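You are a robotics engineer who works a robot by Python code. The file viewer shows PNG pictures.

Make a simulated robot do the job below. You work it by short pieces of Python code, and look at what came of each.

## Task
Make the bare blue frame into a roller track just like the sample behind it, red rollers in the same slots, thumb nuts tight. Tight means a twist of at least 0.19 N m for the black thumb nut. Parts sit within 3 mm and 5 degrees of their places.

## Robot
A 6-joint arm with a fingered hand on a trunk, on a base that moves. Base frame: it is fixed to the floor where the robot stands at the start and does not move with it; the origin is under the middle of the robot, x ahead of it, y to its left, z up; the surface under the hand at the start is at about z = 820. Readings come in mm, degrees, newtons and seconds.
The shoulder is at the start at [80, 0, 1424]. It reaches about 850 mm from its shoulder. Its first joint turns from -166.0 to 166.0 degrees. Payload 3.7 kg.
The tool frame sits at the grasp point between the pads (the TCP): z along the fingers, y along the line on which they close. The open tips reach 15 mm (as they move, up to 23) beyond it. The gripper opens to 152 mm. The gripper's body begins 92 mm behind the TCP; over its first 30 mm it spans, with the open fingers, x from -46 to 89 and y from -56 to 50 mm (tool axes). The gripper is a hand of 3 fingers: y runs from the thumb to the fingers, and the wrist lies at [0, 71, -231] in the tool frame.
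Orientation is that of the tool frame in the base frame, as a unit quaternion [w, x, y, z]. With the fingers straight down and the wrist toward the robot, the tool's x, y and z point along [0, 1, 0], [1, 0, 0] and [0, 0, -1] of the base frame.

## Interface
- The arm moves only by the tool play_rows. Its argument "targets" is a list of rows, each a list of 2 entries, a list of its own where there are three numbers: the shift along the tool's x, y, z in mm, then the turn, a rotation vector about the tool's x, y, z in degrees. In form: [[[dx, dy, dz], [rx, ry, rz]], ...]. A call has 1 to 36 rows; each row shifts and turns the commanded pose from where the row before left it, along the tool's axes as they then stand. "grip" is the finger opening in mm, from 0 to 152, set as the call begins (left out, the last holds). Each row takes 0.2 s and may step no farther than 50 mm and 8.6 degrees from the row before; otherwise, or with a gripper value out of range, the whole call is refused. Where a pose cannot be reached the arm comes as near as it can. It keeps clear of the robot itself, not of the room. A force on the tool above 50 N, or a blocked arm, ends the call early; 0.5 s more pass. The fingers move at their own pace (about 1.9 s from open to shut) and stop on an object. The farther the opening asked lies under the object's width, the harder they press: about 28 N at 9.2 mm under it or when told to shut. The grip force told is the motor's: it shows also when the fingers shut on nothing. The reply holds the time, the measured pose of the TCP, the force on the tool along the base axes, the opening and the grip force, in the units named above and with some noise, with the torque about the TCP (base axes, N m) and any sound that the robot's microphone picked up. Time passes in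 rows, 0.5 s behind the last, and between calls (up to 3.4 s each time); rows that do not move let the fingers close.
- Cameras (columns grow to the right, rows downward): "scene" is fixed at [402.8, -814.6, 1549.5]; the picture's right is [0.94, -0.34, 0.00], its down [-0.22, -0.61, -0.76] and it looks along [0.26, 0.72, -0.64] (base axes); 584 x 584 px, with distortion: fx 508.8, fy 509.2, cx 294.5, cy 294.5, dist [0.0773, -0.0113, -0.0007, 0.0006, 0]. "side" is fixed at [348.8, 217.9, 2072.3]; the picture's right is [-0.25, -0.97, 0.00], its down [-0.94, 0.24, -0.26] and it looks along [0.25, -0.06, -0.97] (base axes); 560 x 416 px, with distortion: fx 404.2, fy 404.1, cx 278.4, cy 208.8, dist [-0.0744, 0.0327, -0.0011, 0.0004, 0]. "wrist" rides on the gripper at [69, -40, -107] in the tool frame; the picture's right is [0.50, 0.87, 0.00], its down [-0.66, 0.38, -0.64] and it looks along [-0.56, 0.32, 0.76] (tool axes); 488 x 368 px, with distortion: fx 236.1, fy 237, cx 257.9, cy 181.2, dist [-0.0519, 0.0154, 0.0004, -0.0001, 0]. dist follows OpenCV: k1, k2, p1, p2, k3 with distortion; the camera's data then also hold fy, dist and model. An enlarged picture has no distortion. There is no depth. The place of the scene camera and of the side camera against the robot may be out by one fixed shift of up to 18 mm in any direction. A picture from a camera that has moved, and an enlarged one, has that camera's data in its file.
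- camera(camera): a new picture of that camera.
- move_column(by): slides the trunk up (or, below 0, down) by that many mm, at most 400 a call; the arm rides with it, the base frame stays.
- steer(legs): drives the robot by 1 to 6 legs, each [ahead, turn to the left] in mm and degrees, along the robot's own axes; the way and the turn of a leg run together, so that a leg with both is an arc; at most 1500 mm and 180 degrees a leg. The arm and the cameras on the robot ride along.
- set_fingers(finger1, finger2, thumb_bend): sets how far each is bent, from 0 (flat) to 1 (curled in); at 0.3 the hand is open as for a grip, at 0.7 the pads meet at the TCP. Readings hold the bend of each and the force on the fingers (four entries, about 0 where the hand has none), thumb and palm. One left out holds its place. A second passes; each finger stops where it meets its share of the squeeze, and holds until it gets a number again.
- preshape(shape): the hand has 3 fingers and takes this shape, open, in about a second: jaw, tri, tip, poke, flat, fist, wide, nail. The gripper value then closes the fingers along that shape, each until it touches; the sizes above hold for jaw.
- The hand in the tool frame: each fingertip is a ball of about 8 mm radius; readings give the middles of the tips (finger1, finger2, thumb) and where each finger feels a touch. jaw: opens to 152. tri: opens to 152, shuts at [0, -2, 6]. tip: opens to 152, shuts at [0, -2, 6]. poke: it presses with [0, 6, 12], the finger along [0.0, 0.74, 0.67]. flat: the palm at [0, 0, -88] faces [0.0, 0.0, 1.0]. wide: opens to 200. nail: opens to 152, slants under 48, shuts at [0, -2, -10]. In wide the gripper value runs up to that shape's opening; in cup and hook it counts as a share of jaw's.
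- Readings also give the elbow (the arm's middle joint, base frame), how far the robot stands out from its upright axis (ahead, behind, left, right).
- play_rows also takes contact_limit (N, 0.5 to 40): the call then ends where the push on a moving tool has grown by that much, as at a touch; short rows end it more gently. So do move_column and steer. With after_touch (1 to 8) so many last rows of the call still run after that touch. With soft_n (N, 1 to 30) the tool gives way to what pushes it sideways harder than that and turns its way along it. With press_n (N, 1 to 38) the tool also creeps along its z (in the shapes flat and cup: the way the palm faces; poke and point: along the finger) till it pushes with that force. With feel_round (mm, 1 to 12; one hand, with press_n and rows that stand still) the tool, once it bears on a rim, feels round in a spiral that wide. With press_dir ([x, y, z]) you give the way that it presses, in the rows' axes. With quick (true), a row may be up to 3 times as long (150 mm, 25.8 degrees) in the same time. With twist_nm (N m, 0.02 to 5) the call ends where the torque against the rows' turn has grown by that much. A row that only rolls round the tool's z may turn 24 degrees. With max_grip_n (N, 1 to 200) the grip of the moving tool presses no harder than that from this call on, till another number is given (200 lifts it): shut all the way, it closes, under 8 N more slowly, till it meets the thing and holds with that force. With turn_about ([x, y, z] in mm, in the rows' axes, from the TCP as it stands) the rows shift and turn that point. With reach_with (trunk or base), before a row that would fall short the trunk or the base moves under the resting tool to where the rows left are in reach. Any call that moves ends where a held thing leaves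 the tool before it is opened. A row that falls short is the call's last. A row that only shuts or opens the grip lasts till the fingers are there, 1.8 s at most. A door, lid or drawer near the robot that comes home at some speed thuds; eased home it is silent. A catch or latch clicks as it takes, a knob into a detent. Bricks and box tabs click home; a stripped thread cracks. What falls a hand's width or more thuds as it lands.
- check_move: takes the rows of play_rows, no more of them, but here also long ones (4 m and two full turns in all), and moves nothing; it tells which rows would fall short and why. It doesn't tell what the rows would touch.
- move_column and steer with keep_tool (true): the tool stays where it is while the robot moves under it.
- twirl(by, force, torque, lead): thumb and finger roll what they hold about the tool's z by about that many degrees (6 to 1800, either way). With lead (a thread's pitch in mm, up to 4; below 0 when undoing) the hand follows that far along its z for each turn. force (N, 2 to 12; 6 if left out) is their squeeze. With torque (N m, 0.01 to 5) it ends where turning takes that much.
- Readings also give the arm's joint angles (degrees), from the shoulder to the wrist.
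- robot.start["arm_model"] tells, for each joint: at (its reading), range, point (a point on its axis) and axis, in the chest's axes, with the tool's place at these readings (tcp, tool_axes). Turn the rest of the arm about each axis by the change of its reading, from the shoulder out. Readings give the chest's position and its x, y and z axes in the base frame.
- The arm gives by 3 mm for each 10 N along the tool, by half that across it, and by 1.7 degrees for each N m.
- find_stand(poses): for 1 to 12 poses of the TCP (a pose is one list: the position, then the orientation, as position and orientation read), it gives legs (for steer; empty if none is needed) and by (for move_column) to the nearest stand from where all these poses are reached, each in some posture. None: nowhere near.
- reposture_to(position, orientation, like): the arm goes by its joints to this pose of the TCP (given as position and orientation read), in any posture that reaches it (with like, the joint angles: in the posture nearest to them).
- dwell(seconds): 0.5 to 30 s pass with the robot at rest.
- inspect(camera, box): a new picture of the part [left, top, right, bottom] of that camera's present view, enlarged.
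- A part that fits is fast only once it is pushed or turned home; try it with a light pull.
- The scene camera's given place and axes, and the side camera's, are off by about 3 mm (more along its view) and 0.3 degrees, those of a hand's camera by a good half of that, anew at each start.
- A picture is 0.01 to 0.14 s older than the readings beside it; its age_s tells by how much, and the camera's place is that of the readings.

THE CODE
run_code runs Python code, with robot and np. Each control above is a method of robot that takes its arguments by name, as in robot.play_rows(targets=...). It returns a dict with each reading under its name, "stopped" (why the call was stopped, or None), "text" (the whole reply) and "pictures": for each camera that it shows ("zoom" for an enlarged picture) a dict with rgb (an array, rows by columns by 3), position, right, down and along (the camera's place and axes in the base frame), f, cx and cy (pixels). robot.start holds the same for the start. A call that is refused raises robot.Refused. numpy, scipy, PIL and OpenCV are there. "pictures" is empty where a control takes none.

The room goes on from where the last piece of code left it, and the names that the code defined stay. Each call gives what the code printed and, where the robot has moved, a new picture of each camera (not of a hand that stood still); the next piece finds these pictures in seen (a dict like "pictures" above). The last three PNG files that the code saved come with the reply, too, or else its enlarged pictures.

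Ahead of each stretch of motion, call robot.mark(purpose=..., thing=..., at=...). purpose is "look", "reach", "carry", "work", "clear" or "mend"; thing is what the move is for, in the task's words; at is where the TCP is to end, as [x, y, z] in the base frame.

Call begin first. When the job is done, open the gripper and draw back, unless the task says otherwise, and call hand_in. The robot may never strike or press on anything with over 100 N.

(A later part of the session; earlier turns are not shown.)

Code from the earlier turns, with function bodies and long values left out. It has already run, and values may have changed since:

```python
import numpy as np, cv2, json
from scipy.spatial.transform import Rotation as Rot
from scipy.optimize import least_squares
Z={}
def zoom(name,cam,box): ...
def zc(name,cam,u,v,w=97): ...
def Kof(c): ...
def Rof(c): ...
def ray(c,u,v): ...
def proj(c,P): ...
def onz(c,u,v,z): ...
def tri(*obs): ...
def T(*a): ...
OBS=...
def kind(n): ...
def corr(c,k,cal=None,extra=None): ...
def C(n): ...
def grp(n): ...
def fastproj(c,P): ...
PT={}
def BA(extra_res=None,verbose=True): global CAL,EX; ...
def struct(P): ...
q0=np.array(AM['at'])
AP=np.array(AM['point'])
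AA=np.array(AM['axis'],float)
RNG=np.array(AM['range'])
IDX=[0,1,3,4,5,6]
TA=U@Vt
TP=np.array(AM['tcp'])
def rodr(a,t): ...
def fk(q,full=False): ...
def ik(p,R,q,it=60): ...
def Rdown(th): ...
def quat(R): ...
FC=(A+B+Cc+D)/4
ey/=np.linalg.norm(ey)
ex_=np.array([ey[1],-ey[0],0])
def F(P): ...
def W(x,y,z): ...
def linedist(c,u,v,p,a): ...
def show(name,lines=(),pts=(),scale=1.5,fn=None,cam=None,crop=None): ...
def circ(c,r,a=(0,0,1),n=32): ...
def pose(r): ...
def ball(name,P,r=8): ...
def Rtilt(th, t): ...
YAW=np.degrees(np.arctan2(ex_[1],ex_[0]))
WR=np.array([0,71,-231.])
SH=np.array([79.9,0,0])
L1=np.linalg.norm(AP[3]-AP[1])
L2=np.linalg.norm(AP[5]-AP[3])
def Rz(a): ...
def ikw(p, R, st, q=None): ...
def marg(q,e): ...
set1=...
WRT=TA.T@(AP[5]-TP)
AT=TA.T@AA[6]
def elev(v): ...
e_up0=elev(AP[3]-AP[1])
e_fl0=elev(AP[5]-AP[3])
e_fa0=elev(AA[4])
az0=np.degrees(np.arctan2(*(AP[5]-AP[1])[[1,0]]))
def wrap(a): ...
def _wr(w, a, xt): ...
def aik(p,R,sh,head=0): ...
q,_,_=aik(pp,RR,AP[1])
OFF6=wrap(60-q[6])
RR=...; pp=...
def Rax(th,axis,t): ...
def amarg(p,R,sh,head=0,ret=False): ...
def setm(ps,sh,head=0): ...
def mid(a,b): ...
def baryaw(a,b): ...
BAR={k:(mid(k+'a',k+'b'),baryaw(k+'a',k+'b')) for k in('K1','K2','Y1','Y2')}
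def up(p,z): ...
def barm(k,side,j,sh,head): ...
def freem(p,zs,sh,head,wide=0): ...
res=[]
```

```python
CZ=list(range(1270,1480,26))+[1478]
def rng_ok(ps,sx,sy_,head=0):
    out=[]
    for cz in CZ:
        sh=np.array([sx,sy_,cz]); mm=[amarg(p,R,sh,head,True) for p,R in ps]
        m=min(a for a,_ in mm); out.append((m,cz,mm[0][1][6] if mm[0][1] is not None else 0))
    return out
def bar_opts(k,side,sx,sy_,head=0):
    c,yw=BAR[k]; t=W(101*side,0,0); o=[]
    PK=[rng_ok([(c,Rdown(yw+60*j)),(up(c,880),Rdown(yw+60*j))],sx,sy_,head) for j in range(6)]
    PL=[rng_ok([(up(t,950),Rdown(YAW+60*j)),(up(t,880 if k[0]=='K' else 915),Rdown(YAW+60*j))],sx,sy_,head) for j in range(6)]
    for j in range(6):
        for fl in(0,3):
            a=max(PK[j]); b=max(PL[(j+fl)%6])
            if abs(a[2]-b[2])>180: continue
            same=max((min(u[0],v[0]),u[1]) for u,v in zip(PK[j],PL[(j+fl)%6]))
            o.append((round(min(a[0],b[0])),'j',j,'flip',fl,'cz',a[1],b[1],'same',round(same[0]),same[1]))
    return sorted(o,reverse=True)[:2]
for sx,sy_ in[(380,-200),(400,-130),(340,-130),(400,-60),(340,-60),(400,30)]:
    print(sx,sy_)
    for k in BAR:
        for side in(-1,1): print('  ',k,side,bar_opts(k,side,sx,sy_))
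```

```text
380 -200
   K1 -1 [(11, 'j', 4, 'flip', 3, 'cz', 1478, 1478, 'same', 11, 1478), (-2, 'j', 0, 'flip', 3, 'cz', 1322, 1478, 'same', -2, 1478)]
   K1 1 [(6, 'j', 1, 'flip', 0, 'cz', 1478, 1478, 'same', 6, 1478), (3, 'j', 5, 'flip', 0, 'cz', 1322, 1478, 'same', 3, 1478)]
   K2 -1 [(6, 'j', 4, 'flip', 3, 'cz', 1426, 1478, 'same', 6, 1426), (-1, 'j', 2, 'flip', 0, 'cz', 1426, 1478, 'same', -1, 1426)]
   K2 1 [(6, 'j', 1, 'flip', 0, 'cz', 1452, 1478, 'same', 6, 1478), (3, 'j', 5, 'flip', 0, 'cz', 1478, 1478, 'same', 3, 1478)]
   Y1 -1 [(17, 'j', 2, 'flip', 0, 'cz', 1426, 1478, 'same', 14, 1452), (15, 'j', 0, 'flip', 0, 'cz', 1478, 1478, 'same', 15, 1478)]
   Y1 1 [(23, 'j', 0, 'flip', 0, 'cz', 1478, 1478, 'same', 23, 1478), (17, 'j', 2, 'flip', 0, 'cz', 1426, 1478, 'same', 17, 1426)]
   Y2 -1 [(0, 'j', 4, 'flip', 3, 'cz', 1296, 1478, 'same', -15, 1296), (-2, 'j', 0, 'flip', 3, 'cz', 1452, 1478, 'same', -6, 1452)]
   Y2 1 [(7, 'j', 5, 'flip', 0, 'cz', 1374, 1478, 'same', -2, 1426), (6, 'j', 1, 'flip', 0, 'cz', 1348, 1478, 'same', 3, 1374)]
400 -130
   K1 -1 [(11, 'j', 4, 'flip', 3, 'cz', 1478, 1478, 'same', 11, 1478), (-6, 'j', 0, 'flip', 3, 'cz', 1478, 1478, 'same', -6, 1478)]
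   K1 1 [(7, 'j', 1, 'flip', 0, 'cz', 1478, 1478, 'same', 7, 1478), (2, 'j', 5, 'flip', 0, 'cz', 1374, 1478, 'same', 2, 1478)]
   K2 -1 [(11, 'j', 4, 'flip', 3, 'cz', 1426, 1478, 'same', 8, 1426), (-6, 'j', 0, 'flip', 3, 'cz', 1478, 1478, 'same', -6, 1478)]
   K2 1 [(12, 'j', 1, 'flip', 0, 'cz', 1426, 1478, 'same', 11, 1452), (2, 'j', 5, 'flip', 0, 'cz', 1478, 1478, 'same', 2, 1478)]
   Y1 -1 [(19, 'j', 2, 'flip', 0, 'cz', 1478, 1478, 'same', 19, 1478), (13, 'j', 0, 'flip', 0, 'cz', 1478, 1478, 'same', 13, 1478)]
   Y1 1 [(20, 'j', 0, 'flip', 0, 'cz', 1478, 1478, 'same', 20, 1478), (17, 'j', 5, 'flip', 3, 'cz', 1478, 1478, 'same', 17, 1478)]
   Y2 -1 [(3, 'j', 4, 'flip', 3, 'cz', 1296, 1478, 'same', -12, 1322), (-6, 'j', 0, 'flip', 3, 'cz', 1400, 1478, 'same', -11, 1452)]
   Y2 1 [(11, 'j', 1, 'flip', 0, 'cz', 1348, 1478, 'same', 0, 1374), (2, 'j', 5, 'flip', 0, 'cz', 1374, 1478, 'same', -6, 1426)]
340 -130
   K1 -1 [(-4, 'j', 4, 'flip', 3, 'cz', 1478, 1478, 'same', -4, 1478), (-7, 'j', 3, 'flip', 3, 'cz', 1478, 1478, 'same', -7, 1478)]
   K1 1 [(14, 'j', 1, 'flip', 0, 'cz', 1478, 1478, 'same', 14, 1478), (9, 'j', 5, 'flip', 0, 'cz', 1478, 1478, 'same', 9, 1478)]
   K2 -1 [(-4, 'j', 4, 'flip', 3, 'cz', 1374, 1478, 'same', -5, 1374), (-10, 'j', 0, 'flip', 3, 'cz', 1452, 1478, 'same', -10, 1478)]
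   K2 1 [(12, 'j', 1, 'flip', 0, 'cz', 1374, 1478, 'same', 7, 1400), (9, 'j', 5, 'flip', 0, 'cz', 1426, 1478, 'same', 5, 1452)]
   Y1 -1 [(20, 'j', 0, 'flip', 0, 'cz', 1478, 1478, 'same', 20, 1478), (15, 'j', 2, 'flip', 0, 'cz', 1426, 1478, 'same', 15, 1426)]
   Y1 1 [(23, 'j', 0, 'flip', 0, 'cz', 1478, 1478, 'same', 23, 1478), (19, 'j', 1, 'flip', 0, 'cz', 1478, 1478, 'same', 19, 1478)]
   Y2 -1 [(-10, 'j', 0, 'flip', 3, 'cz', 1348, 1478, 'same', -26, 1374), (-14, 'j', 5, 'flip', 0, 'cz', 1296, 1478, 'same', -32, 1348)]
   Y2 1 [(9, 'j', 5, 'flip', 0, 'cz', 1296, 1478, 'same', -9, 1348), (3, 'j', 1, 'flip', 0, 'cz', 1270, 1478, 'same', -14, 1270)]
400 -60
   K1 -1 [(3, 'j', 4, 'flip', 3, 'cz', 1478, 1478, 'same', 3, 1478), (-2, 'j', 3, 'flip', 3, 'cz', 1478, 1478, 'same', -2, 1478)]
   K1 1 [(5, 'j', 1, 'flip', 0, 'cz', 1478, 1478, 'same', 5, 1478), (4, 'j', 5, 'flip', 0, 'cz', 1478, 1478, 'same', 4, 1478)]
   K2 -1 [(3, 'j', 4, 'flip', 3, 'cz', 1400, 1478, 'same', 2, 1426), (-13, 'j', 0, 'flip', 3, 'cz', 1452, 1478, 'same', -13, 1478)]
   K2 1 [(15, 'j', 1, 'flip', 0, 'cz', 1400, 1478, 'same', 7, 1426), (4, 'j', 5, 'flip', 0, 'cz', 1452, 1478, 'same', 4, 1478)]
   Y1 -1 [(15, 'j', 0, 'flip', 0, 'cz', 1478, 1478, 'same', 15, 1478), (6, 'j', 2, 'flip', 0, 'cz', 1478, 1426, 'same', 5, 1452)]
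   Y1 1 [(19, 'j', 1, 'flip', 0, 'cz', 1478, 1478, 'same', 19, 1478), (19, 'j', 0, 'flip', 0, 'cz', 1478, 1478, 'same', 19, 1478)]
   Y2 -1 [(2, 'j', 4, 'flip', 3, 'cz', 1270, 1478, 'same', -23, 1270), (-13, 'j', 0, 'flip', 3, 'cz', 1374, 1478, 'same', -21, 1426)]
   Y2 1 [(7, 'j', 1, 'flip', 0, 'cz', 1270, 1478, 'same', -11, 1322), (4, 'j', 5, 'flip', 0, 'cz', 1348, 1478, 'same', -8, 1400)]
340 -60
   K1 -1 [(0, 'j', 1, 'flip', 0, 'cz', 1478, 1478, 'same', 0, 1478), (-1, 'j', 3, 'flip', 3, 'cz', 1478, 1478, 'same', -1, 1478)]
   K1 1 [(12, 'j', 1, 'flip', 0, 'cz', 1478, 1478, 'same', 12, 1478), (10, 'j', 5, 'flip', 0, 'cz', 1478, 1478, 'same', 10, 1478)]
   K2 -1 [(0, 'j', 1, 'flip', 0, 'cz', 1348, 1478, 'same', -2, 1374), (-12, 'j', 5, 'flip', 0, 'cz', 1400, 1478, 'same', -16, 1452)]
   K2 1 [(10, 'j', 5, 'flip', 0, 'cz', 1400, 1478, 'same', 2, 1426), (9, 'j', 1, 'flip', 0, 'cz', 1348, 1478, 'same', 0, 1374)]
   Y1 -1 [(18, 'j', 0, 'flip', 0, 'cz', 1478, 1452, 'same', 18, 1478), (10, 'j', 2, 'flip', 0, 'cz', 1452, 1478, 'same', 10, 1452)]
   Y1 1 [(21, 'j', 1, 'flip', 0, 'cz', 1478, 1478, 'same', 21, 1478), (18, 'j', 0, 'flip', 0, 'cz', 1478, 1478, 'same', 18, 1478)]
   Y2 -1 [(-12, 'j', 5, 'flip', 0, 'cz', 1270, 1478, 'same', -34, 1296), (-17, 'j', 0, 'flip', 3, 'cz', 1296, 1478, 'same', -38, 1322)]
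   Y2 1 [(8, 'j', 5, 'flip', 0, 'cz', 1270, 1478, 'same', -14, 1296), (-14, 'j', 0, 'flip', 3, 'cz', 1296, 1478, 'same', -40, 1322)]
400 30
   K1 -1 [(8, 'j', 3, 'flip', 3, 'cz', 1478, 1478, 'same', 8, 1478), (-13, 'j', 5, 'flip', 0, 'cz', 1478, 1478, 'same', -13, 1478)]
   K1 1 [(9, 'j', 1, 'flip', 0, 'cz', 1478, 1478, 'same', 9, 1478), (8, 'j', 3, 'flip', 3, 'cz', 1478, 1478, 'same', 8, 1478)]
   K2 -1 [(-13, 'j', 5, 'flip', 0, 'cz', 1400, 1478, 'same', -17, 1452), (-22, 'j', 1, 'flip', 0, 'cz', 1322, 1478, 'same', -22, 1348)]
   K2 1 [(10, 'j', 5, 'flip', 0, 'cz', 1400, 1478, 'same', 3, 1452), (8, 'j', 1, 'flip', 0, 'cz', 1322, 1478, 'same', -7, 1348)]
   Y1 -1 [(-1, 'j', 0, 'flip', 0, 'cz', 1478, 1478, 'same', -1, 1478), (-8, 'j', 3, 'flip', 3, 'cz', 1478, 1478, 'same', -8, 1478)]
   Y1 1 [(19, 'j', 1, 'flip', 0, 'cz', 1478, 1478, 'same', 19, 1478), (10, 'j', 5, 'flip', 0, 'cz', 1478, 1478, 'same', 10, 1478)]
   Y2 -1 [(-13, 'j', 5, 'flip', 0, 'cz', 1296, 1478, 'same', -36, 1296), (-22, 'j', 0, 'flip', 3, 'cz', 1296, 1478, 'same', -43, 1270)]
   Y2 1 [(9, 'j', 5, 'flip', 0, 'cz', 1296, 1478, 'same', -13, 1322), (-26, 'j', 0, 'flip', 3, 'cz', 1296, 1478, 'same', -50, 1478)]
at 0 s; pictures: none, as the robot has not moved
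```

```python
from scipy.spatial.transform import Slerp
ST={'r':robot.start}; LOG=[]
def upd(r,tag=''):
    ST['r']=r; LOG.append((tag,{k:v for k,v in r.items() if k not in('pictures',)})); return r
def cur(): return pose(ST['r'])
def shoulder():
    r=ST['r']; ca=np.array(r['chest axes']); return np.array(r['chest position'])+ca[0]*79.9, np.degrees(np.arctan2(ca[0][1],ca[0][0]))
def rv(Ra,Rb): return Rot.from_matrix(Ra.T@Rb).as_rotvec()
def make_path(start,wps,v=42,w=7.0,acc=14,vend=None):
    # wps: (p,R[,blend radius[,speed]]); returns poses, one per row
    P=[np.array(start[0],float)]+[np.array(a[0],float) for a in wps]; Rs=[start[1]]+[a[1] for a in wps]
    B=[0]+[(a[2] if len(a)>2 else 25) for a in wps]; V=[v]+[(a[3] if len(a)>3 else v) for a in wps]
    n=len(P)-1; k=v/np.radians(w)
    Ls=[max(np.linalg.norm(P[i+1]-P[i]),k*np.linalg.norm(rv(Rs[i],Rs[i+1])),1e-6) for i in range(n)]
    def at(i,f): return P[i]+f*(P[i+1]-P[i]),Rs[i]@Rot.from_rotvec(f*rv(Rs[i],Rs[i+1])).as_matrix()
    def mix(a,b,f): return a[0]+f*(b[0]-a[0]),a[1]@Rot.from_rotvec(f*rv(a[1],b[1])).as_matrix()
    bl=[0]+[min(B[i],Ls[i-1]*.5,Ls[i]*.5) for i in range(1,n)]+[0]
    D=[];VV=[]
    for i in range(n):
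        f0,f1=bl[i]/Ls[i],1-bl[i+1]/Ls[i]
        for f in np.linspace(f0,f1,max(2,int((f1-f0)*Ls[i]/2)+2)): D.append(at(i,f)); VV.append(V[i+1])
        if i<n-1 and bl[i+1]>0:
            a,b,c=at(i,f1),at(i,1),at(i+1,bl[i+1]/Ls[i+1])
            for f in np.linspace(0,1,14)[1:-1]: D.append(mix(mix(a,b,f),mix(b,c,f),f)); VV.append(V[i+1]+(V[i+2]-V[i+1])*f)
    ds=np.array([max(np.linalg.norm(b[0]-a[0]),k*np.linalg.norm(rv(a[1],b[1])),1e-6) for a,b in zip(D[:-1],D[1:])])
    VV=np.array(VV,float); VV[0]=min(VV[0],acc*.4); VV[-1]=min(VV[-1],vend or acc*.3)
    for i in range(1,len(VV)): VV[i]=min(VV[i],np.sqrt(VV[i-1]**2+2*acc*ds[i-1]))
    for i in range(len(VV)-2,-1,-1): VV[i]=min(VV[i],np.sqrt(VV[i+1]**2+2*acc*ds[i]))
    t=np.r_[0,np.cumsum(ds/((VV[1:]+VV[:-1])/2))]; N=max(1,int(np.ceil(t[-1]-0.05)))
    out=[]
    for tt in np.linspace(0,t[-1],N+1)[1:]:
        i=min(np.searchsorted(t,tt,'right')-1,len(D)-2); out.append(mix(D[i],D[i+1],min(1,(tt-t[i])/(t[i+1]-t[i]))))
    return out
def rows_of(start,poses):
    rows=[];p,R=start
    for a,b in poses:
        rows.append([(R.T@(a-p)).round(3).tolist(),np.degrees(rv(R,b)).round(4).tolist()]); p,R=a,b
    return rows
def pathinfo(poses,sh=None,head=None):
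    if sh is None: sh,head=shoulder()
    mm=[amarg(p,R,sh,head,True) for p,R in poses]; i=int(np.argmin([m for m,_ in mm]))
    qs=np.array([q for _,q in mm if q is not None])
    return f"n={len(poses)} margin {mm[i][0]:.1f} at row {i} q={None if mm[i][1] is None else np.round(mm[i][1])} maxstep {np.abs(np.diff(qs,axis=0)).max() if len(qs)>1 else 0:.0f}"
def brief(r):
    p,R=pose(r); th=np.degrees(np.arctan2(-R[1,1],-R[0,1]))
    print('t',r['time_s'],'stop',r['stopped'],'| p',p,'F()',F(p),'thumb az %.2f'%th,'z',np.round(R[:,2],4).tolist(),'| force',r['ft_force'],'M',r['moment'],'| w',r['gripper_width'],'gf',r['finger_force'],r['finger forces'],'tips',r['fingertips'],'q',r['joint angles'],'chest',r['chest position'])
def rollpose(y,z,t,zr=8.5,yc=-9,x=0):
    R=Rax(YAW-90,ex_,t); return W(x,y,z)-R@np.array([0,yc,zr]),R
best=[]
for sx in range(340,441,20):
  for sy_ in range(260,441,20):
    sh=np.array([sx,sy_,1477]); hd=15
    ps=[rollpose(y,z,28) for y in(262,370,532) for z in(849,890)]+[rollpose(y,z,28) for y in(-88,132) for z in(860,900)]+[rollpose(y,950,28) for y in(150,200)]
    ps+=[rollpose(586,849,0),rollpose(586,890,0),rollpose(-88,868,0),rollpose(-88,900,0),rollpose(-132,860,10),rollpose(170,950,0)]
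    ms=[amarg(p,R,sh,hd) for p,R in ps]; best.append((round(min(ms),1),sx,sy_,int(np.argmin(ms))))
print(sorted(best,reverse=True)[:10])
print('leg',onz(C('sd_body'),227,95,0),onz(C('sd_body'),226,86,0))
```

```text
[(np.float64(0.1), 380, 420, 13), (np.float64(-0.3), 400, 400, 13), (np.float64(-2.9), 440, 380, 13), (np.float64(-2.9), 400, 420, 13), (np.float64(-3.2), 420, 400, 13), (np.float64(-5.4), 420, 420, 13), (np.float64(-5.7), 440, 400, 13), (np.float64(-7.0), 420, 440, 13), (np.float64(-7.7), 440, 420, 13), (np.float64(-9.1), 440, 440, 13)]
leg [ 459.93 -455.2     0.  ] [ 483.48 -460.33    0.  ]
at 0 s; pictures: none, as the robot has not moved
```

```python
best=[]
for sx in range(340,441,20):
  for sy_ in range(260,441,20):
    sh=np.array([sx,sy_,1477]); hd=15
    ps=[rollpose(y,z,28) for y in(262,370,586) for z in(849,890)]+[rollpose(y,z,28) for y in(-88,132) for z in(860,900)]+[rollpose(y,950,28) for y in(150,200)]
    ps+=[rollpose(-88,868,0),rollpose(-88,900,0),rollpose(-132,860,10),rollpose(170,950,10)]
    ms=[amarg(p,R,sh,hd) for p,R in ps]; best.append((round(min(ms),1),sx,sy_,int(np.argmin(ms))))
print(sorted(best,reverse=True)[:10])
sh=np.array([400,340,1477])
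for p,R in ps: print(F(p),amarg(p,R,sh,15,True))
for j in range(6):
  for d in(-90,90):
    o=[amarg(p,R,sh,15,True) for p,R in[(W(185,364,900),Rdown(YAW+60*j)),(W(185,364,960),Rdown(YAW+60*j)),(W(0,-167,900),Rdown(YAW+60*j+d)),(W(0,-167,970),Rdown(YAW+60*j+d))]]
    print(j,d,[(round(m),None if q is None else round(q[6])) for m,q in o])
```

```text
[(np.float64(9.1), 420, 400, 5), (np.float64(8.5), 400, 400, 11), (np.float64(8.1), 380, 400, 6), (np.float64(7.8), 400, 380, 11), (np.float64(7.7), 420, 380, 1), (np.float64(7.4), 420, 420, 6), (np.float64(7.4), 380, 380, 11), (np.float64(7.2), 360, 380, 11), (np.float64(7.1), 400, 360, 11), (np.float64(7.1), 340, 380, 6)]
[ -0.   265.96 860.73] (np.float64(12.353363713710758), array([ 15.32, -12.44,   0.  , 101.65, -11.96, -90.26, -85.06]))
[ -0.   265.96 901.73] (np.float64(11.442816919195147), array([ 15.32, -12.91,   0.  , 110.99, -12.11, -98.93, -86.91]))
[ -0.   373.96 860.73] (np.float64(18.78559904622143), array([ -9.64,  -6.96,   0.  ,  96.66, -10.44, -95.66, -60.64]))
[ -0.   373.96 901.73] (np.float64(10.582336362920543), array([  -9.64,   -7.38,    0.  ,  105.98,  -10.73, -104.42,  -62.3 ]))
[ -0.   589.96 860.73] (np.float64(23.29754071036423), array([-36.97,  20.86,   0.  ,  60.71,  -6.47, -91.7 , -32.44]))
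[ -0.   589.96 901.73] (np.float64(13.334834501509064), array([ -36.97,   19.22,    0.  ,   72.38,   -6.61, -101.67,  -33.59]))
[ -0.   -84.04 871.73] (np.float64(24.73909146051301), array([  76.47,   18.19,    0.  ,   67.37,   -6.85,  -75.65, -145.14]))
[ -0.   -84.04 911.73] (np.float64(24.257159970494193), array([  76.47,   17.19,    0.  ,   77.66,   -6.66,  -84.87, -146.25]))
[ -0.   135.96 871.73] (np.float64(18.841561087836816), array([  46.88,   -8.43,    0.  ,  100.47,  -10.73,  -86.66, -116.55]))
[ -0.   135.96 911.73] (np.float64(18.849557231084827), array([  46.88,   -8.57,    0.  ,  109.3 ,  -10.76,  -95.19, -118.17]))
[ -0.   153.96 961.73] (np.float64(8.313246879917372), array([  43.03,   -8.57,    0.  ,  120.28,  -11.54, -106.69, -116.64]))
[ -0.   203.96 961.73] (np.float64(6.249423813357581), array([  31.23,  -11.06,    0.  ,  122.55,  -12.45, -108.75, -105.32]))
[ -0.  -79.  876.5] (np.float64(19.295079102214004), array([  63.66,    1.2 ,    0.  ,   90.03,  -31.04,  -64.83, -126.69]))
[ -0.  -79.  908.5] (np.float64(19.255471094647238), array([  63.66,    0.92,    0.  ,   97.31,  -29.6 ,  -70.87, -130.5 ]))
[  -0.   -124.61  869.93] (np.float64(22.331799538538597), array([  73.47,   12.66,    0.  ,   75.73,  -19.3 ,  -64.87, -138.66]))
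[  0.   177.39 959.93] (np.float64(5.687472778731561), array([  18.72,  -11.73,    0.  ,  123.3 ,  -31.98, -109.31,  -99.94]))
0 -90 [(22, -149), (19, -153), (22, -137), (22, -144)]
0 90 [(22, -149), (19, -153), (2, 27), (-13, 35)]
1 -90 [(23, 129), (23, 136), (22, 140), (22, 146)]
1 90 [(23, 129), (23, 136), (2, -25), (-13, -33)]
2 -90 [(18, 73), (8, 82), (22, 81), (10, 92)]
2 90 [(18, 73), (8, 82), (21, -80), (9, -90)]
3 -90 [(-50, None), (-10, 23), (2, 27), (-13, 35)]
3 90 [(-50, None), (-10, 23), (22, -137), (22, -144)]
4 -90 [(1, -32), (-8, -40), (2, -25), (-13, -33)]
4 90 [(1, -32), (-8, -40), (22, 140), (22, 146)]
5 -90 [(26, -87), (16, -96), (21, -80), (9, -90)]
5 90 [(26, -87), (16, -96), (22, 81), (10, 92)]
at 0 s; pictures: none, as the robot has not moved
```

```python
def drive(x,y,h,legs,n=20):
    out=[(x,y,h)]
    for l,t in legs:
        for i in range(n):
            hm=np.radians(h+t/n/2); x+=l/n*np.cos(hm); y+=l/n*np.sin(hm); h+=t/n; out.append((x,y,h))
    return np.array(out)
H1=17; B1=np.array([400,375])-79.9*np.array([np.cos(np.radians(H1)),np.sin(np.radians(H1))])
s=least_squares(lambda a:drive(0,0,0,[[a[0],84],[a[1],H1-84]])[-1,:2]-B1,[100,400]); LEG1=[[s.x[0],84],[s.x[1],H1-84]]; print(B1,LEG1)
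pR=rollpose(262,849,28); pre=(pR[0]-pR[1][:,2]*40+np.array([0,0,70]),pR[1]); print(pre[0])
loc=(Rz(-H1)@(pre[0]-[B1[0],B1[1],0]),Rz(-H1)@pre[1]); print(loc)
p,R=cur(); p=p+[0,0,52]
for via in([480,240,1020],[470,220,1010],[450,200,1010]):
    ps=make_path((p,R),[(via,Rdown(195),80),loc]); print(pathinfo(ps,np.array([79.9,0,1477]),0))
    print([round(amarg(a,b,np.array([79.9,0,1477]),0)) for a,b in ps])
for x,y,h in drive(0,0,0,LEG1)[::5]: print(np.round([x,y,h]),np.round(Rz(h)@loc[0]+[x,y,0]),np.round(Rz(h)@[0,-304,0]+[x,y,0]))
```

```text
[323.59 351.64] [[np.float64(192.81286420314436), 84], [np.float64(320.9897420128785), -67]]
[624.4  365.71 966.05]
(array([291.78, -74.5 , 966.05]), array([[-0.93,  0.33,  0.18],
       [ 0.38,  0.82,  0.43],
       [ 0.  ,  0.47, -0.88]]))
n=14 margin -29.6 at row 6 q=[ -21.   18.    0.   96.   -6. -145.  -17.] maxstep 15
[-13, -16, -18, -22, -26, -29, -30, -28, -23, -17, -9, -2, 3, 5]
n=15 margin -29.4 at row 6 q=[ -22.   22.    0.   89.   -2. -144.   -8.] maxstep 14
[-13, -17, -19, -22, -25, -28, -29, -29, -26, -21, -15, -7, -1, 3, 5]
n=15 margin -31.3 at row 6 q=[ -22.   20.    0.   92.   -2. -146.   -7.] maxstep 15
[-14, -19, -23, -26, -28, -30, -31, -30, -27, -22, -15, -8, -1, 3, 5]
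[0. 0. 0.] [292. -74. 966.] [   0. -304.    0.]
[47.  9. 21.] [346.  44. 966.] [ 156. -275.    0.]
[88. 34. 42.] [355. 174. 966.] [ 291. -192.    0.]
[117.  72.  63.] [316. 298. 966.] [388. -66.   0.]
[131. 118.  84.] [235. 400. 966.] [433.  86.   0.]
[151. 195.  67.] [332. 436. 966.] [431.  78.   0.]
[192. 264.  51.] [435. 441. 966.] [427.  70.   0.]
[251. 317.  34.] [535. 418. 966.] [420.  65.   0.]
[324. 352.  17.] [624. 366. 966.] [412.  61.   0.]
at 0 s; pictures: none, as the robot has not moved
```

```python
s=least_squares(lambda a:drive(0,0,0,[[a[0],80],[a[1],H1-80]])[-1,:2]-B1,[100,400]); LEG1=[[round(s.x[0]),80],[round(s.x[1]),H1-80]]; print(LEG1)
def fkw(q,ch=None,head=None):
    if ch is None: ch=np.array(ST['r']['chest position']); head=shoulder()[1]
    p,R=fk(q); return Rz(head)@p+ch,Rz(head)@R
def jwps(qa,qb,ch,head,n=8):
    return [fkw(qa+(qb-qa)*f,ch,head)+(30,) for f in np.linspace(0,1,n+1)[1:]]
ch=np.array([0,0,1424.6]); 
loc2=(loc[0]+[0,0,10-52.4],loc[1])
qb=aik(loc2[0],loc2[1],ch+SH,0)[0]; print(qb)
wp=jwps(q0,qb,ch,0); wp[-1]=loc2
ps=make_path(cur(),wp); print(pathinfo(ps))
for a,b in ps: print(np.round(a+[0,0,52]),np.round(b[:,2],2))
print(robot.check_move(targets=rows_of(cur(),ps))['text'])
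```

```text
[[69, 80], [437, -63]]
[  31.    -10.09    0.    124.91  -12.85 -112.45 -103.97]
n=18 margin -9.9 at row 0 q=[ -30.   67.    0.   25.   23. -125.   36.] maxstep 10
[ 525.  296. 1117.] [ 0.01  0.02 -1.  ]
[ 541.  282. 1103.] [ 0.05  0.07 -1.  ]
[ 564.  261. 1082.] [ 0.09  0.13 -0.99]
[ 582.  232. 1060.] [ 0.14  0.2  -0.97]
[ 595.  200. 1039.] [ 0.18  0.27 -0.95]
[ 600.  165. 1020.] [ 0.22  0.33 -0.92]
[ 596.  128. 1003.] [ 0.26  0.37 -0.89]
[584.  92. 989.] [ 0.28  0.41 -0.87]
[564.  58. 977.] [ 0.29  0.44 -0.85]
[539.  28. 969.] [ 0.3   0.46 -0.84]
[508.   1. 963.] [ 0.3   0.47 -0.83]
[475. -21. 960.] [ 0.29  0.48 -0.83]
[438. -39. 959.] [ 0.27  0.48 -0.83]
[400. -53. 961.] [ 0.25  0.47 -0.84]
[361. -64. 964.] [ 0.23  0.46 -0.86]
[325. -69. 970.] [ 0.2   0.45 -0.87]
[302. -73. 974.] [ 0.19  0.44 -0.88]
[292. -74. 976.] [ 0.18  0.43 -0.88]
would fall short: row 5, 6, 7, 8, 9, 10, 11, 12, 13, 14, 15, 16, 17 (row 5: joint 3 at its end (1 is at the shoulder); short by 31.0 mm and 5.0 degrees; another posture of the arm reaches the last pose; with reach_with the robot looks for a place from which the rows are in reach)
fingertips at the last pose, as now bent (base frame): [[240.0, -11.0, 939.0], [375.0, -66.0, 939.0], [266.0, -141.0, 879.0]]
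at 0 s; pictures: scene, wrist, side
```

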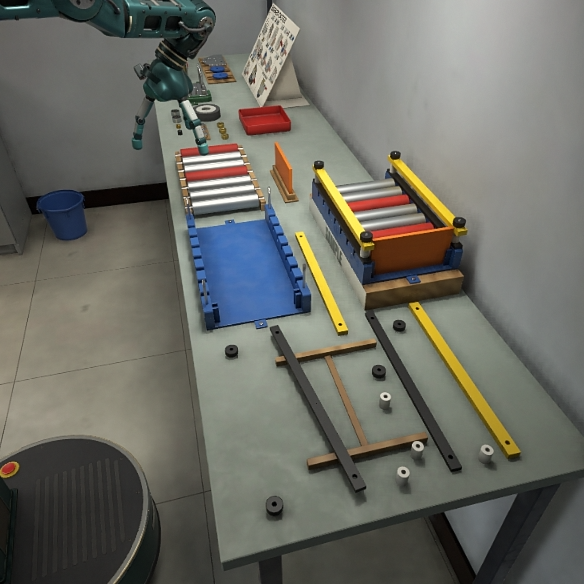

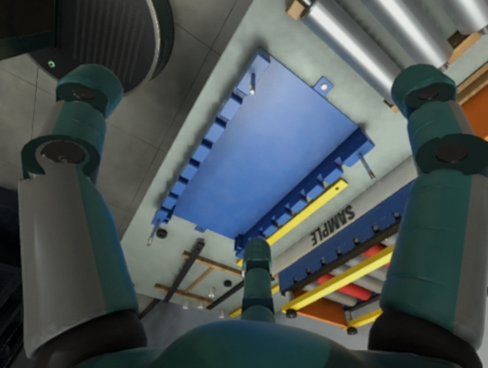

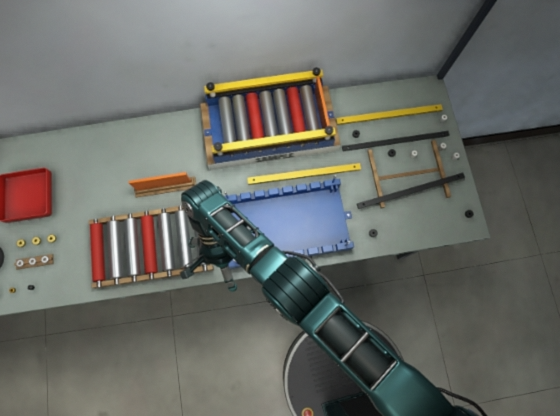

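```python
robot.mark(purpose='reach',thing='first steel roller',at=pR[0].round().tolist())
r=upd(robot.move_column(by=52)); brief(r)
r=upd(robot.steer(legs=[[45,58]])); brief(r); print(r['text'])
```

```text
t 1.2 stop None | p [ 518.5  302.2 1123.9] F() [ -99.7   174.31 1123.9 ] thumb az -180.00 z [-0.0028, 0.0, -1.0] | force [-0.7, 0.1, -0.1] M [-0.03, -0.01, -0.04] | w 151.9 gf 0.0 [0.0, 0.0, 0.0, 0.1, 0.0, 0.0] tips [[72.7, 42.1, 6.5], [-73.0, 41.2, 5.7], [0.0, -84.0, 5.5]] q [-30.7, 77.7, 0.0, 1.8, 21.0, -113.9, 33.3] chest [0.9, 1.1, 1475.0]
t 4.6 stop None | p [  51.8  620.7 1123.9] F() [-593.4   449.09 1123.9 ] thumb az -121.43 z [-0.0005, -0.0019, -1.0] | force [0.8, 0.2, 0.7] M [0.0, 0.02, -0.01] | w 151.9 gf 0.0 [0.1, 0.0, 0.1, 0.0, 0.1, 0.1] tips [[72.7, 42.1, 6.5], [-73.0, 41.2, 5.7], [0.0, -84.0, 5.5]] q [-30.7, 77.6, 0.0, 2.0, 21.0, -114.0, 33.3] chest [37.3, 22.4, 1475.8]
time_s: 4.6
position: [51.8, 620.7, 1123.9]
orientation: [0.0, 0.271, 0.963, -0.001]
ft_force: [0.8, 0.2, 0.7]
moment: [0.0, 0.02, -0.01]
gripper_width: 151.9
finger_force: 0.0
shape: jaw
bend: [0.3, 0.3, 0.3]
finger forces: [0.1, 0.0, 0.1, 0.0, 0.1, 0.1]
fingertips: [[72.7, 42.1, 6.5], [-73.0, 41.2, 5.7], [0.0, -84.0, 5.5]]
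joint angles: [-30.7, 77.6, 0.0, 2.0, 21.0, -114.0, 33.3]
elbow: [86.0, 429.4, 1435.7]
trunk travel left (down, up): [-836.0, 4.0]
robot x, y, heading: [36.8, 18.5, 58.7]
stands out: [651.0, 268.0, 398.0, 304.0]
chest position: [37.3, 22.4, 1475.8]
chest axes: [[0.5229, 0.8524, -0.0001], [-0.8524, 0.5229, -0.0003], [-0.0002, 0.0003, 1.0]]
at 5 s; pictures: scene, wrist, side
```

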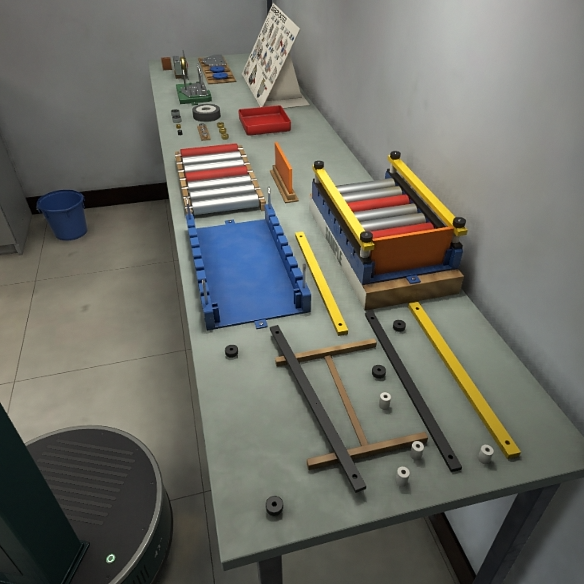

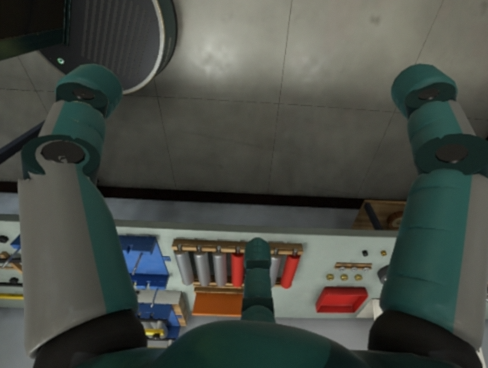

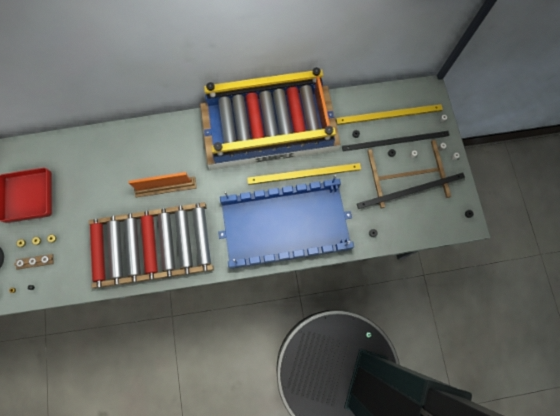

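```python
Z['w1full']=seen['wrist']; print('crate',onz(C('w1full'),356,215,0),onz(C('w1full'),365,200,0))
zc('sd_f4','side',240,245,93); zc('sd_r2','side',175,240,120); zc('sd_s2','side',235,115,100)
```

```text
crate [1371.9  1352.39    0.  ] [1208.79 1379.61    0.  ]
at 5 s; pictures: 049_zoom.png, 050_zoom.png, 051_zoom.png
```

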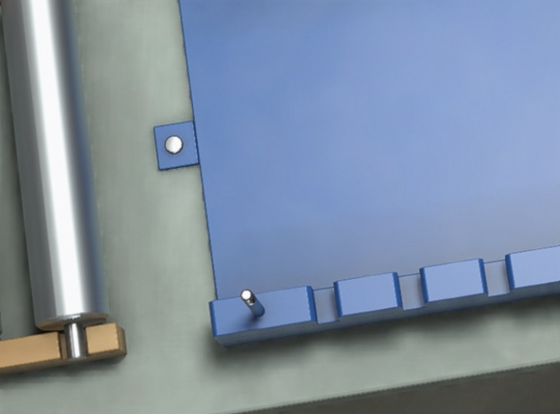

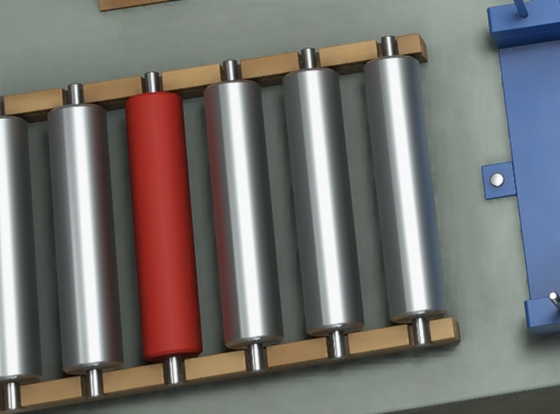

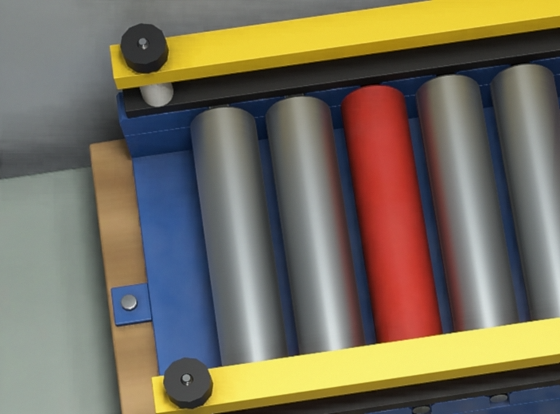

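```python
OBS['Dt'].append(('sd_f4',246.5,295)); OBS['scr2'].append(('sd_f4',174,144.5))
ch=np.array(ST['r']['chest position']); hd=shoulder()[1]
tp=Rz(hd)@(loc[0]+[0,0,4])+[ch[0],ch[1],0]; tR=Rz(hd)@loc[1]
qb=aik(tp,tR,shoulder()[0],hd)[0]; print(tp,qb)
robot.mark(purpose='reach',thing='first steel roller',at=pR[0].round().tolist())
r=upd(robot.reposture_to(position=tp.tolist(),orientation=quat(tR),like=qb.tolist())); brief(r); print(r['stands out'],r['elbow'])
s=least_squares(lambda a:drive(ch[0],ch[1],hd,[[a[0],0],[a[1],H1-hd]])[-1,:2]-B1,[100,400]); LEG1=[[round(s.x[0]),0],[round(s.x[1]),round(H1-hd,1)]]; print(LEG1)
for x,y,h in drive(ch[0],ch[1],hd,LEG1)[::5]: print(np.round([x,y,h]),np.round(Rz(h)@loc[0]+[x,y,0]),np.round(Rz(h)@(loc[0]+loc[1]@[0,-84,6])+[x,y,0]))
```

```text
[253.37 232.16 970.05] [  31.    -10.34    0.    124.04  -12.75 -111.37 -103.7 ]
t 8.5 stop None | p [253.3 232.3 969.6] F() [-357.45   80.61  969.6 ] thumb az -53.93 z [-0.2732, 0.3824, -0.8827] | force [-0.3, 0.1, -0.1] M [0.02, -0.01, -0.01] | w 151.9 gf 0.0 [0.0, 0.0, 0.0, 0.0, 0.1, 0.0] tips [[72.7, 42.1, 6.5], [-73.0, 41.2, 5.7], [0.0, -84.0, 5.5]] q [30.7, -10.5, 0.0, 124.3, -12.7, -111.3, -103.1] chest [37.4, 20.7, 1476.8]
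[386.0, 268.0, 304.0, 304.0] [55.0, 74.2, 1134.8]
[[240, 0], [207, np.float64(-41.5)]]
[37. 22. 58.] [253. 232. 966.] [296. 175. 921.]
[69. 74. 58.] [285. 283. 966.] [327. 226. 921.]
[100. 125.  58.] [316. 334. 966.] [358. 277. 921.]
[131. 176.  58.] [347. 386. 966.] [390. 328. 921.]
[163. 227.  58.] [379. 437. 966.] [421. 379. 921.]
[194. 268.  48.] [444. 436. 966.] [475. 372. 921.]
[232. 304.  38.] [508. 423. 966.] [527. 354. 921.]
[275. 331.  27.] [569. 399. 966.] [575. 328. 921.]
[323. 351.  17.] [624. 365. 966.] [617. 294. 921.]
at 9 s; pictures: scene, wrist, side
```

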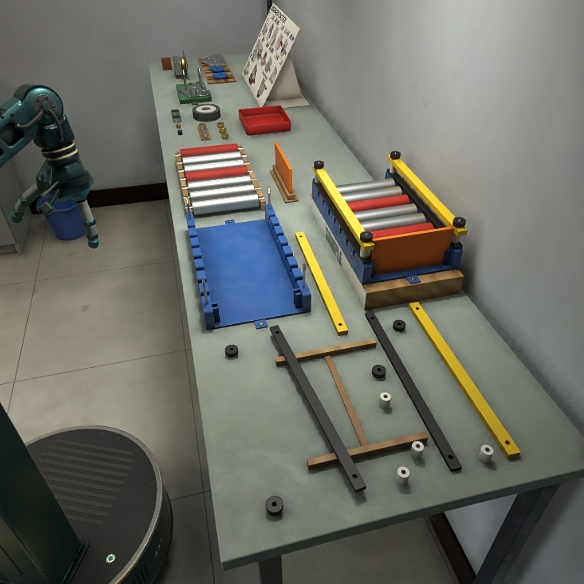

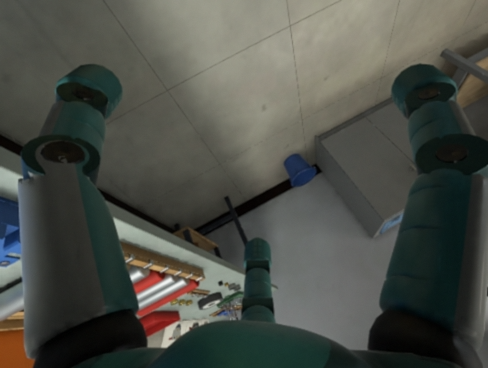

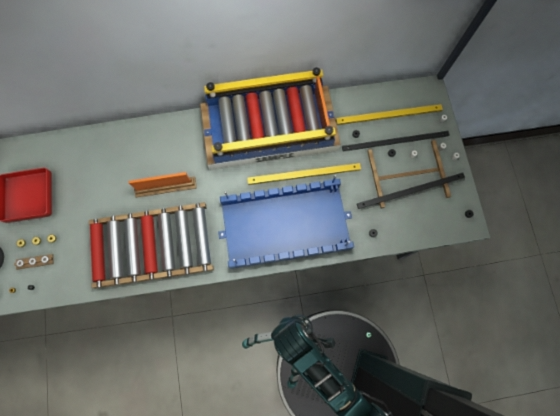

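```python
r=upd(robot.steer(legs=[[float(a),float(b)] for a,b in LEG1])); brief(r); print(r['robot x, y, heading'],r['stands out'],shoulder())
```

```text
t 12.4 stop None | p [624.1 367.9 970.5] F() [ -0.5  249.33 970.5 ] thumb az -94.57 z [0.0402, 0.4685, -0.8825] | force [0.1, -0.3, -0.4] M [-0.04, -0.04, 0.03] | w 151.9 gf 0.1 [0.0, 0.0, 0.1, 0.0, 0.0, 0.0] tips [[72.7, 42.1, 6.5], [-73.0, 41.2, 5.7], [0.0, -84.0, 5.5]] q [30.8, -10.5, 0.0, 124.2, -12.7, -111.3, -103.2] chest [321.8, 348.6, 1475.8]
[321.3, 352.0, 17.8] [385.0, 268.0, 304.0, 304.0] (array([ 397.9 ,  372.94, 1475.89]), np.float64(17.73375785234297))
at 12 s; pictures: scene, wrist, side
```

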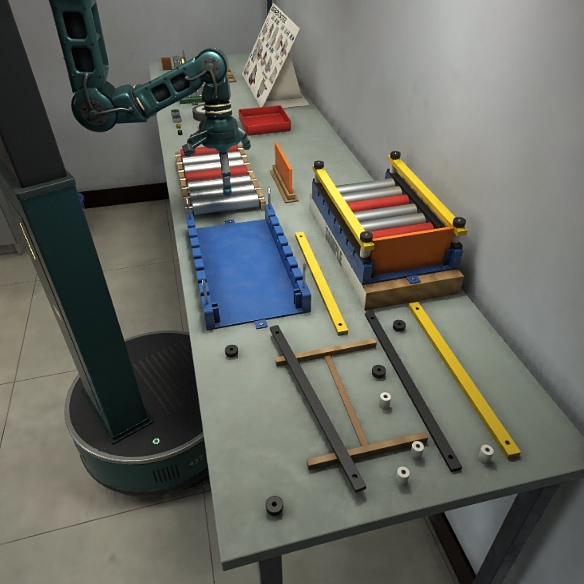

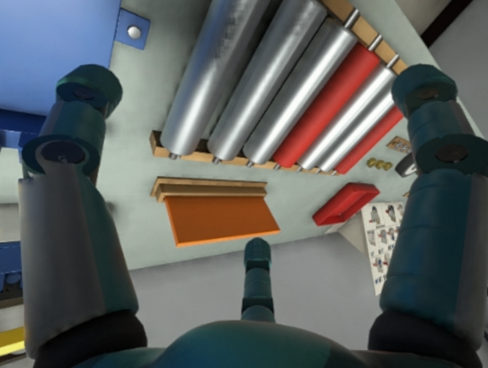

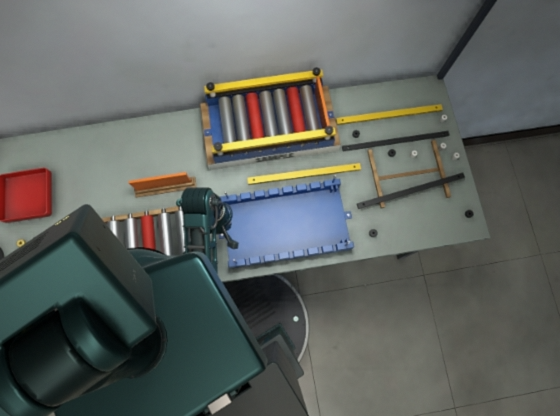

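```python
zoom('w2_a','wrist',[90,0,210,90]); zoom('w2_b','wrist',[140,130,300,251]); zoom('w2_c','wrist',[320,0,440,90])
```

```text
at 12 s; pictures: 056_zoom.png, 057_zoom.png, 058_zoom.png
```

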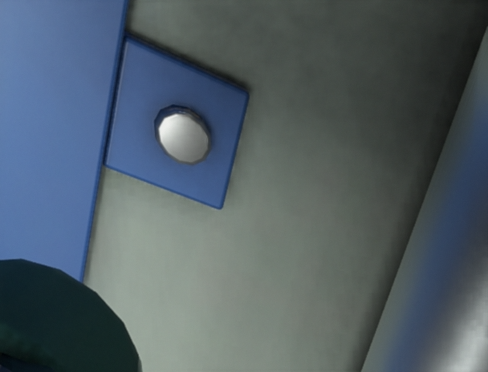

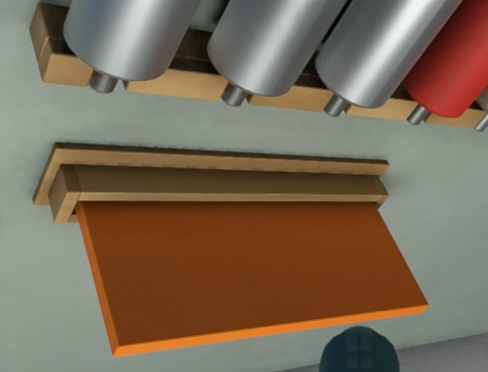

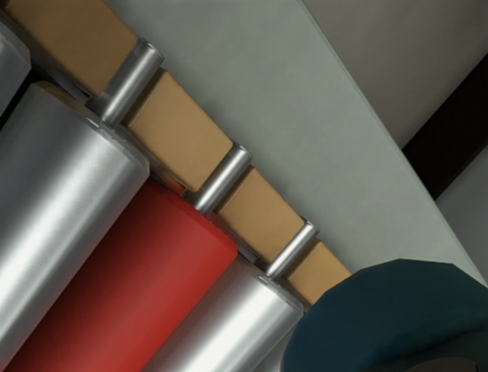

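```python
print([ (k,fastproj(C(n),PT[k]).round(1)) for n,k in[('w2_a','scr2'),('w2_b','Otop1'),('w2_b','Otop2'),('w2_b','Otop3'),('w2_b','Otop4'),('w2_b','R4far'),('w2_c','R4near')]])
OBS['scr2'].append(('w2_a',182.5,136)); OBS['Otop1'].append(('w2_b',118.5,346)); OBS['Otop2'].append(('w2_b',112.5,355.5)); OBS['Otop3'].append(('w2_b',428.5,304))
OBS['R4far'].append(('w2_b',413,120)); OBS['R4near'].append(('w2_c',243,153))
s=BA(struct,2)
def setframe():
    global FC,ey,ex_,YAW
    A,B,Cc,D=[(PT[k+'t']+PT[k+'b'])/2 for k in 'ABCD']
    FC=(A+B+Cc+D)/4; ey=(Cc-B)+(D-A); ey[2]=0; ey/=np.linalg.norm(ey); ex_=np.array([ey[1],-ey[0],0]); YAW=np.degrees(np.arctan2(ex_[1],ex_[0])); print(FC,YAW)
setframe()
for k in ['R7far','R7near','R4far','R4near','Otop1','Otop2','Otop3','Otop4']: print(k,F(PT[k]))
L=[]
for y in(262,316,370,424,478,532,586):
    for x in(-88,88): L.append(circ(W(x,y,848.5),19,ex_))
    for x in(-106.5,106.5): L.append(circ(W(x,y,848.5),5,ex_))
show('w2_b',L,scale=2); show('w2_c',L,scale=2); show('sc_r1',L,scale=1.8)
```

```text
[('scr2', array([182.9, 137.9])), ('Otop1', array([119.3, 345.6])), ('Otop2', array([112.5, 355.1])), ('Otop3', array([429.1, 304.1])), ('Otop4', array([422.1, 311.5])), ('R4far', array([413.3, 119.7])), ('R4near', array([246.4, 145.9]))]
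scene [-0.55  0.38 -0.05 -0.06  0.11 -0.1 ]
side [ 0.14 -0.28  0.1  -0.04 -0.06 -0.03]
wrist [ 0.16  0.03 -0.27  0.01 -0.06  0.01]
shift [-10.34  -6.6   -6.07]
At [486.43 -35.61 931.61] [('sc_f1', (0.1, 0.2)), ('sd_f1', (0.1, 0.4)), ('w0b', (-0.3, 0.0))]
Ab [486.23 -35.7  871.2 ] [('sc_f1', (0.2, -0.6)), ('sd_f1', (0.2, -0.1))]
Bt [687.58 -53.97 931.7 ] [('sc_f2', (0.3, 1.0)), ('sd_f2', (-0.3, 0.6)), ('w0b', (0.4, 0.8))]
Bb [687.58 -54.17 871.3 ] [('sc_f2', (-0.2, 0.1)), ('sd_f2', (-0.6, -0.2))]
Ct [717.89 275.2  931.49] [('sc_f3', (0.2, -0.8)), ('sd_f3', (-0.4, 0.5)), ('sc_o', (-0.2, -0.1))]
Cb [717.81 275.55 871.32] [('sc_f3', (-0.4, 0.6)), ('sd_f3', (0.6, -1.1))]
Dt [516.64 293.08 931.56] [('sc_f3', (-0.9, -0.6)), ('w0a', (0.4, -1.4)), ('sd_f4', (0.3, -0.3))]
Db [516.26 293.87 871.3 ] [('sc_f3', (0.5, 0.5)), ('w0a', (-0.2, 1.6))]
scr1 [583.74 -81.39 827.52] [('sc_f1', (-0.1, -0.0)), ('sd_f1', (0.1, -0.1)), ('w0b', (0.0, -0.1))]
scr2 [620.36 320.47 827.53] [('sc_f3', (-0.9, 0.7)), ('w0a', (-0.4, 0.2)), ('sd_f4', (0.2, 0.2)), ('w2_a', (0.0, 0.6))]
K1a [ 601.5  -133.96  843.59] [('sc_f2', (-0.1, -0.1)), ('sd_f2', (0.3, -0.2)), ('w0b', (0.2, -0.3))]
K1b [ 614.14 -463.76  843.63] [('sc_p3', (0.1, 0.0)), ('sd_p3', (-0.1, 0.3))]
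K2a [ 803.8  -147.69  829.75] [('sc_p1', (0.1, 0.1)), ('sd_p1', (-0.1, 0.1))]
K2b [ 773.35 -476.15  829.71] [('sc_p2', (-0.2, -0.0)), ('sd_p2', (0.1, -0.4))]
Y1a [768.74 181.96 833.41] [('sc_o', (0.1, -0.4)), ('sd_f3', (0.3, 0.2))]
Y1b [ 731.81 -146.14  833.46] [('sc_f2', (0.0, 0.1)), ('sd_f2', (-0.1, 0.1))]
Y2a [ 902.38 -156.81  833.44] [('sc_p1', (0.4, -0.2)), ('sd_p1', (0.1, 0.6))]
N1 [ 507.27 -138.89  834.47] [('sc_n', (0.2, 0.1)), ('sd_p3', (0.2, -0.1)), ('w0b', (-0.1, -1.1))]
N2 [ 749.32 -281.82  834.36] [('sc_p1', (-0.2, 0.1)), ('sd_p1', (-0.1, 0.2)), ('w0b', (0.7, 1.7))]
N3 [ 843.72 -186.53  834.4 ] [('sc_p1', (0.1, -0.1)), ('sd_p1', (0.0, 0.1))]
N4 [ 489.73 -458.79  834.37] [('sc_p3', (-0.0, -0.1)), ('sd_p3', (0.3, -0.1))]
S1 [ 725.92 -348.91  846.5 ] [('sc_p1', (0.0, -0.0)), ('sd_p2', (-0.1, -0.5)), ('w0b', (-0.9, -1.1))]
S2 [ 727.72 -451.49  846.45] [('sc_p2', (-0.2, -0.0)), ('sd_p2', (0.1, -0.4))]
S3 [ 684.66 -482.96  846.47] [('sc_p2', (-0.0, -0.0)), ('sd_p2', (0.0, -0.1))]
S4 [ 824.61 -492.28  846.47] [('sc_p2', (-0.1, 0.0)), ('sd_p2', (0.0, -0.2))]
R7far [761.56 694.16 848.93] [('sc_r1', (-0.7, 0.3)), ('sd_r1', (-0.1, -0.9))]
R7near [550.04 714.89 848.26] [('sc_r1', (-0.0, 0.0)), ('sd_r1', (-0.0, -0.0))]
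R4far [747.14 533.22 848.33] [('sc_r1', (-0.4, 0.2)), ('sd_r1', (-0.2, -0.2)), ('w2_b', (-0.2, 0.2))]
R4near [535.13 552.85 847.94] [('sc_r1', (1.3, -0.3)), ('sd_r1', (-0.7, -0.6)), ('w2_c', (0.2, -0.8))]
Otop1 [808.03 378.91 916.08] [('sc_o', (0.4, -0.1)), ('sd_o', (0.2, 0.3)), ('w2_b', (0.2, -0.2))]
Otop2 [815.37 378.07 916.02] [('sc_o', (-0.0, -0.7)), ('sd_o', (0.1, -0.0)), ('w2_b', (-0.2, -0.3))]
Y2b [ 870.35 -485.33  833.48] [('sc_y2', (0.1, 0.1)), ('sd_p2', (-0.3, 0.2))]
Otop3 [823.9  553.8  916.05] [('sc_o2', (0.1, 0.2)), ('sd_o', (-0.2, 0.4)), ('w2_b', (-0.2, 0.5))]
Otop4 [831.65 553.55 916.08] [('sc_o2', (0.4, 0.0)), ('sd_o', (-0.0, 0.4))]
SmA [814.95 -65.61 982.03] [('sc_s1', (0.0, -0.0)), ('sd_s', (0.0, 0.1))]
SmB [1016.09  -84.21  981.63] [('sc_s2', (-0.3, 0.2)), ('sd_s', (0.0, -0.5))]
Smscr [ 912.3  -111.83  877.62] [('sc_s1', (0.3, -0.1)), ('sd_s', (0.0, 0.5))]
[602.05 119.78 901.44] -5.239571143138944
R7far [106.39 586.55 848.93]
R7near [-106.14  587.88  848.26]
R4far [106.73 424.96 848.33]
R4near [-106.19  425.15  847.94]
Otop1 [181.46 276.85 916.08]
Otop2 [188.84 276.69 916.02]
Otop3 [181.29 452.47 916.05]
Otop4 [189.02 452.92 916.08]
at 12 s; pictures: ov_w2_b.png, ov_w2_c.png, ov_sc_r1.png
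```

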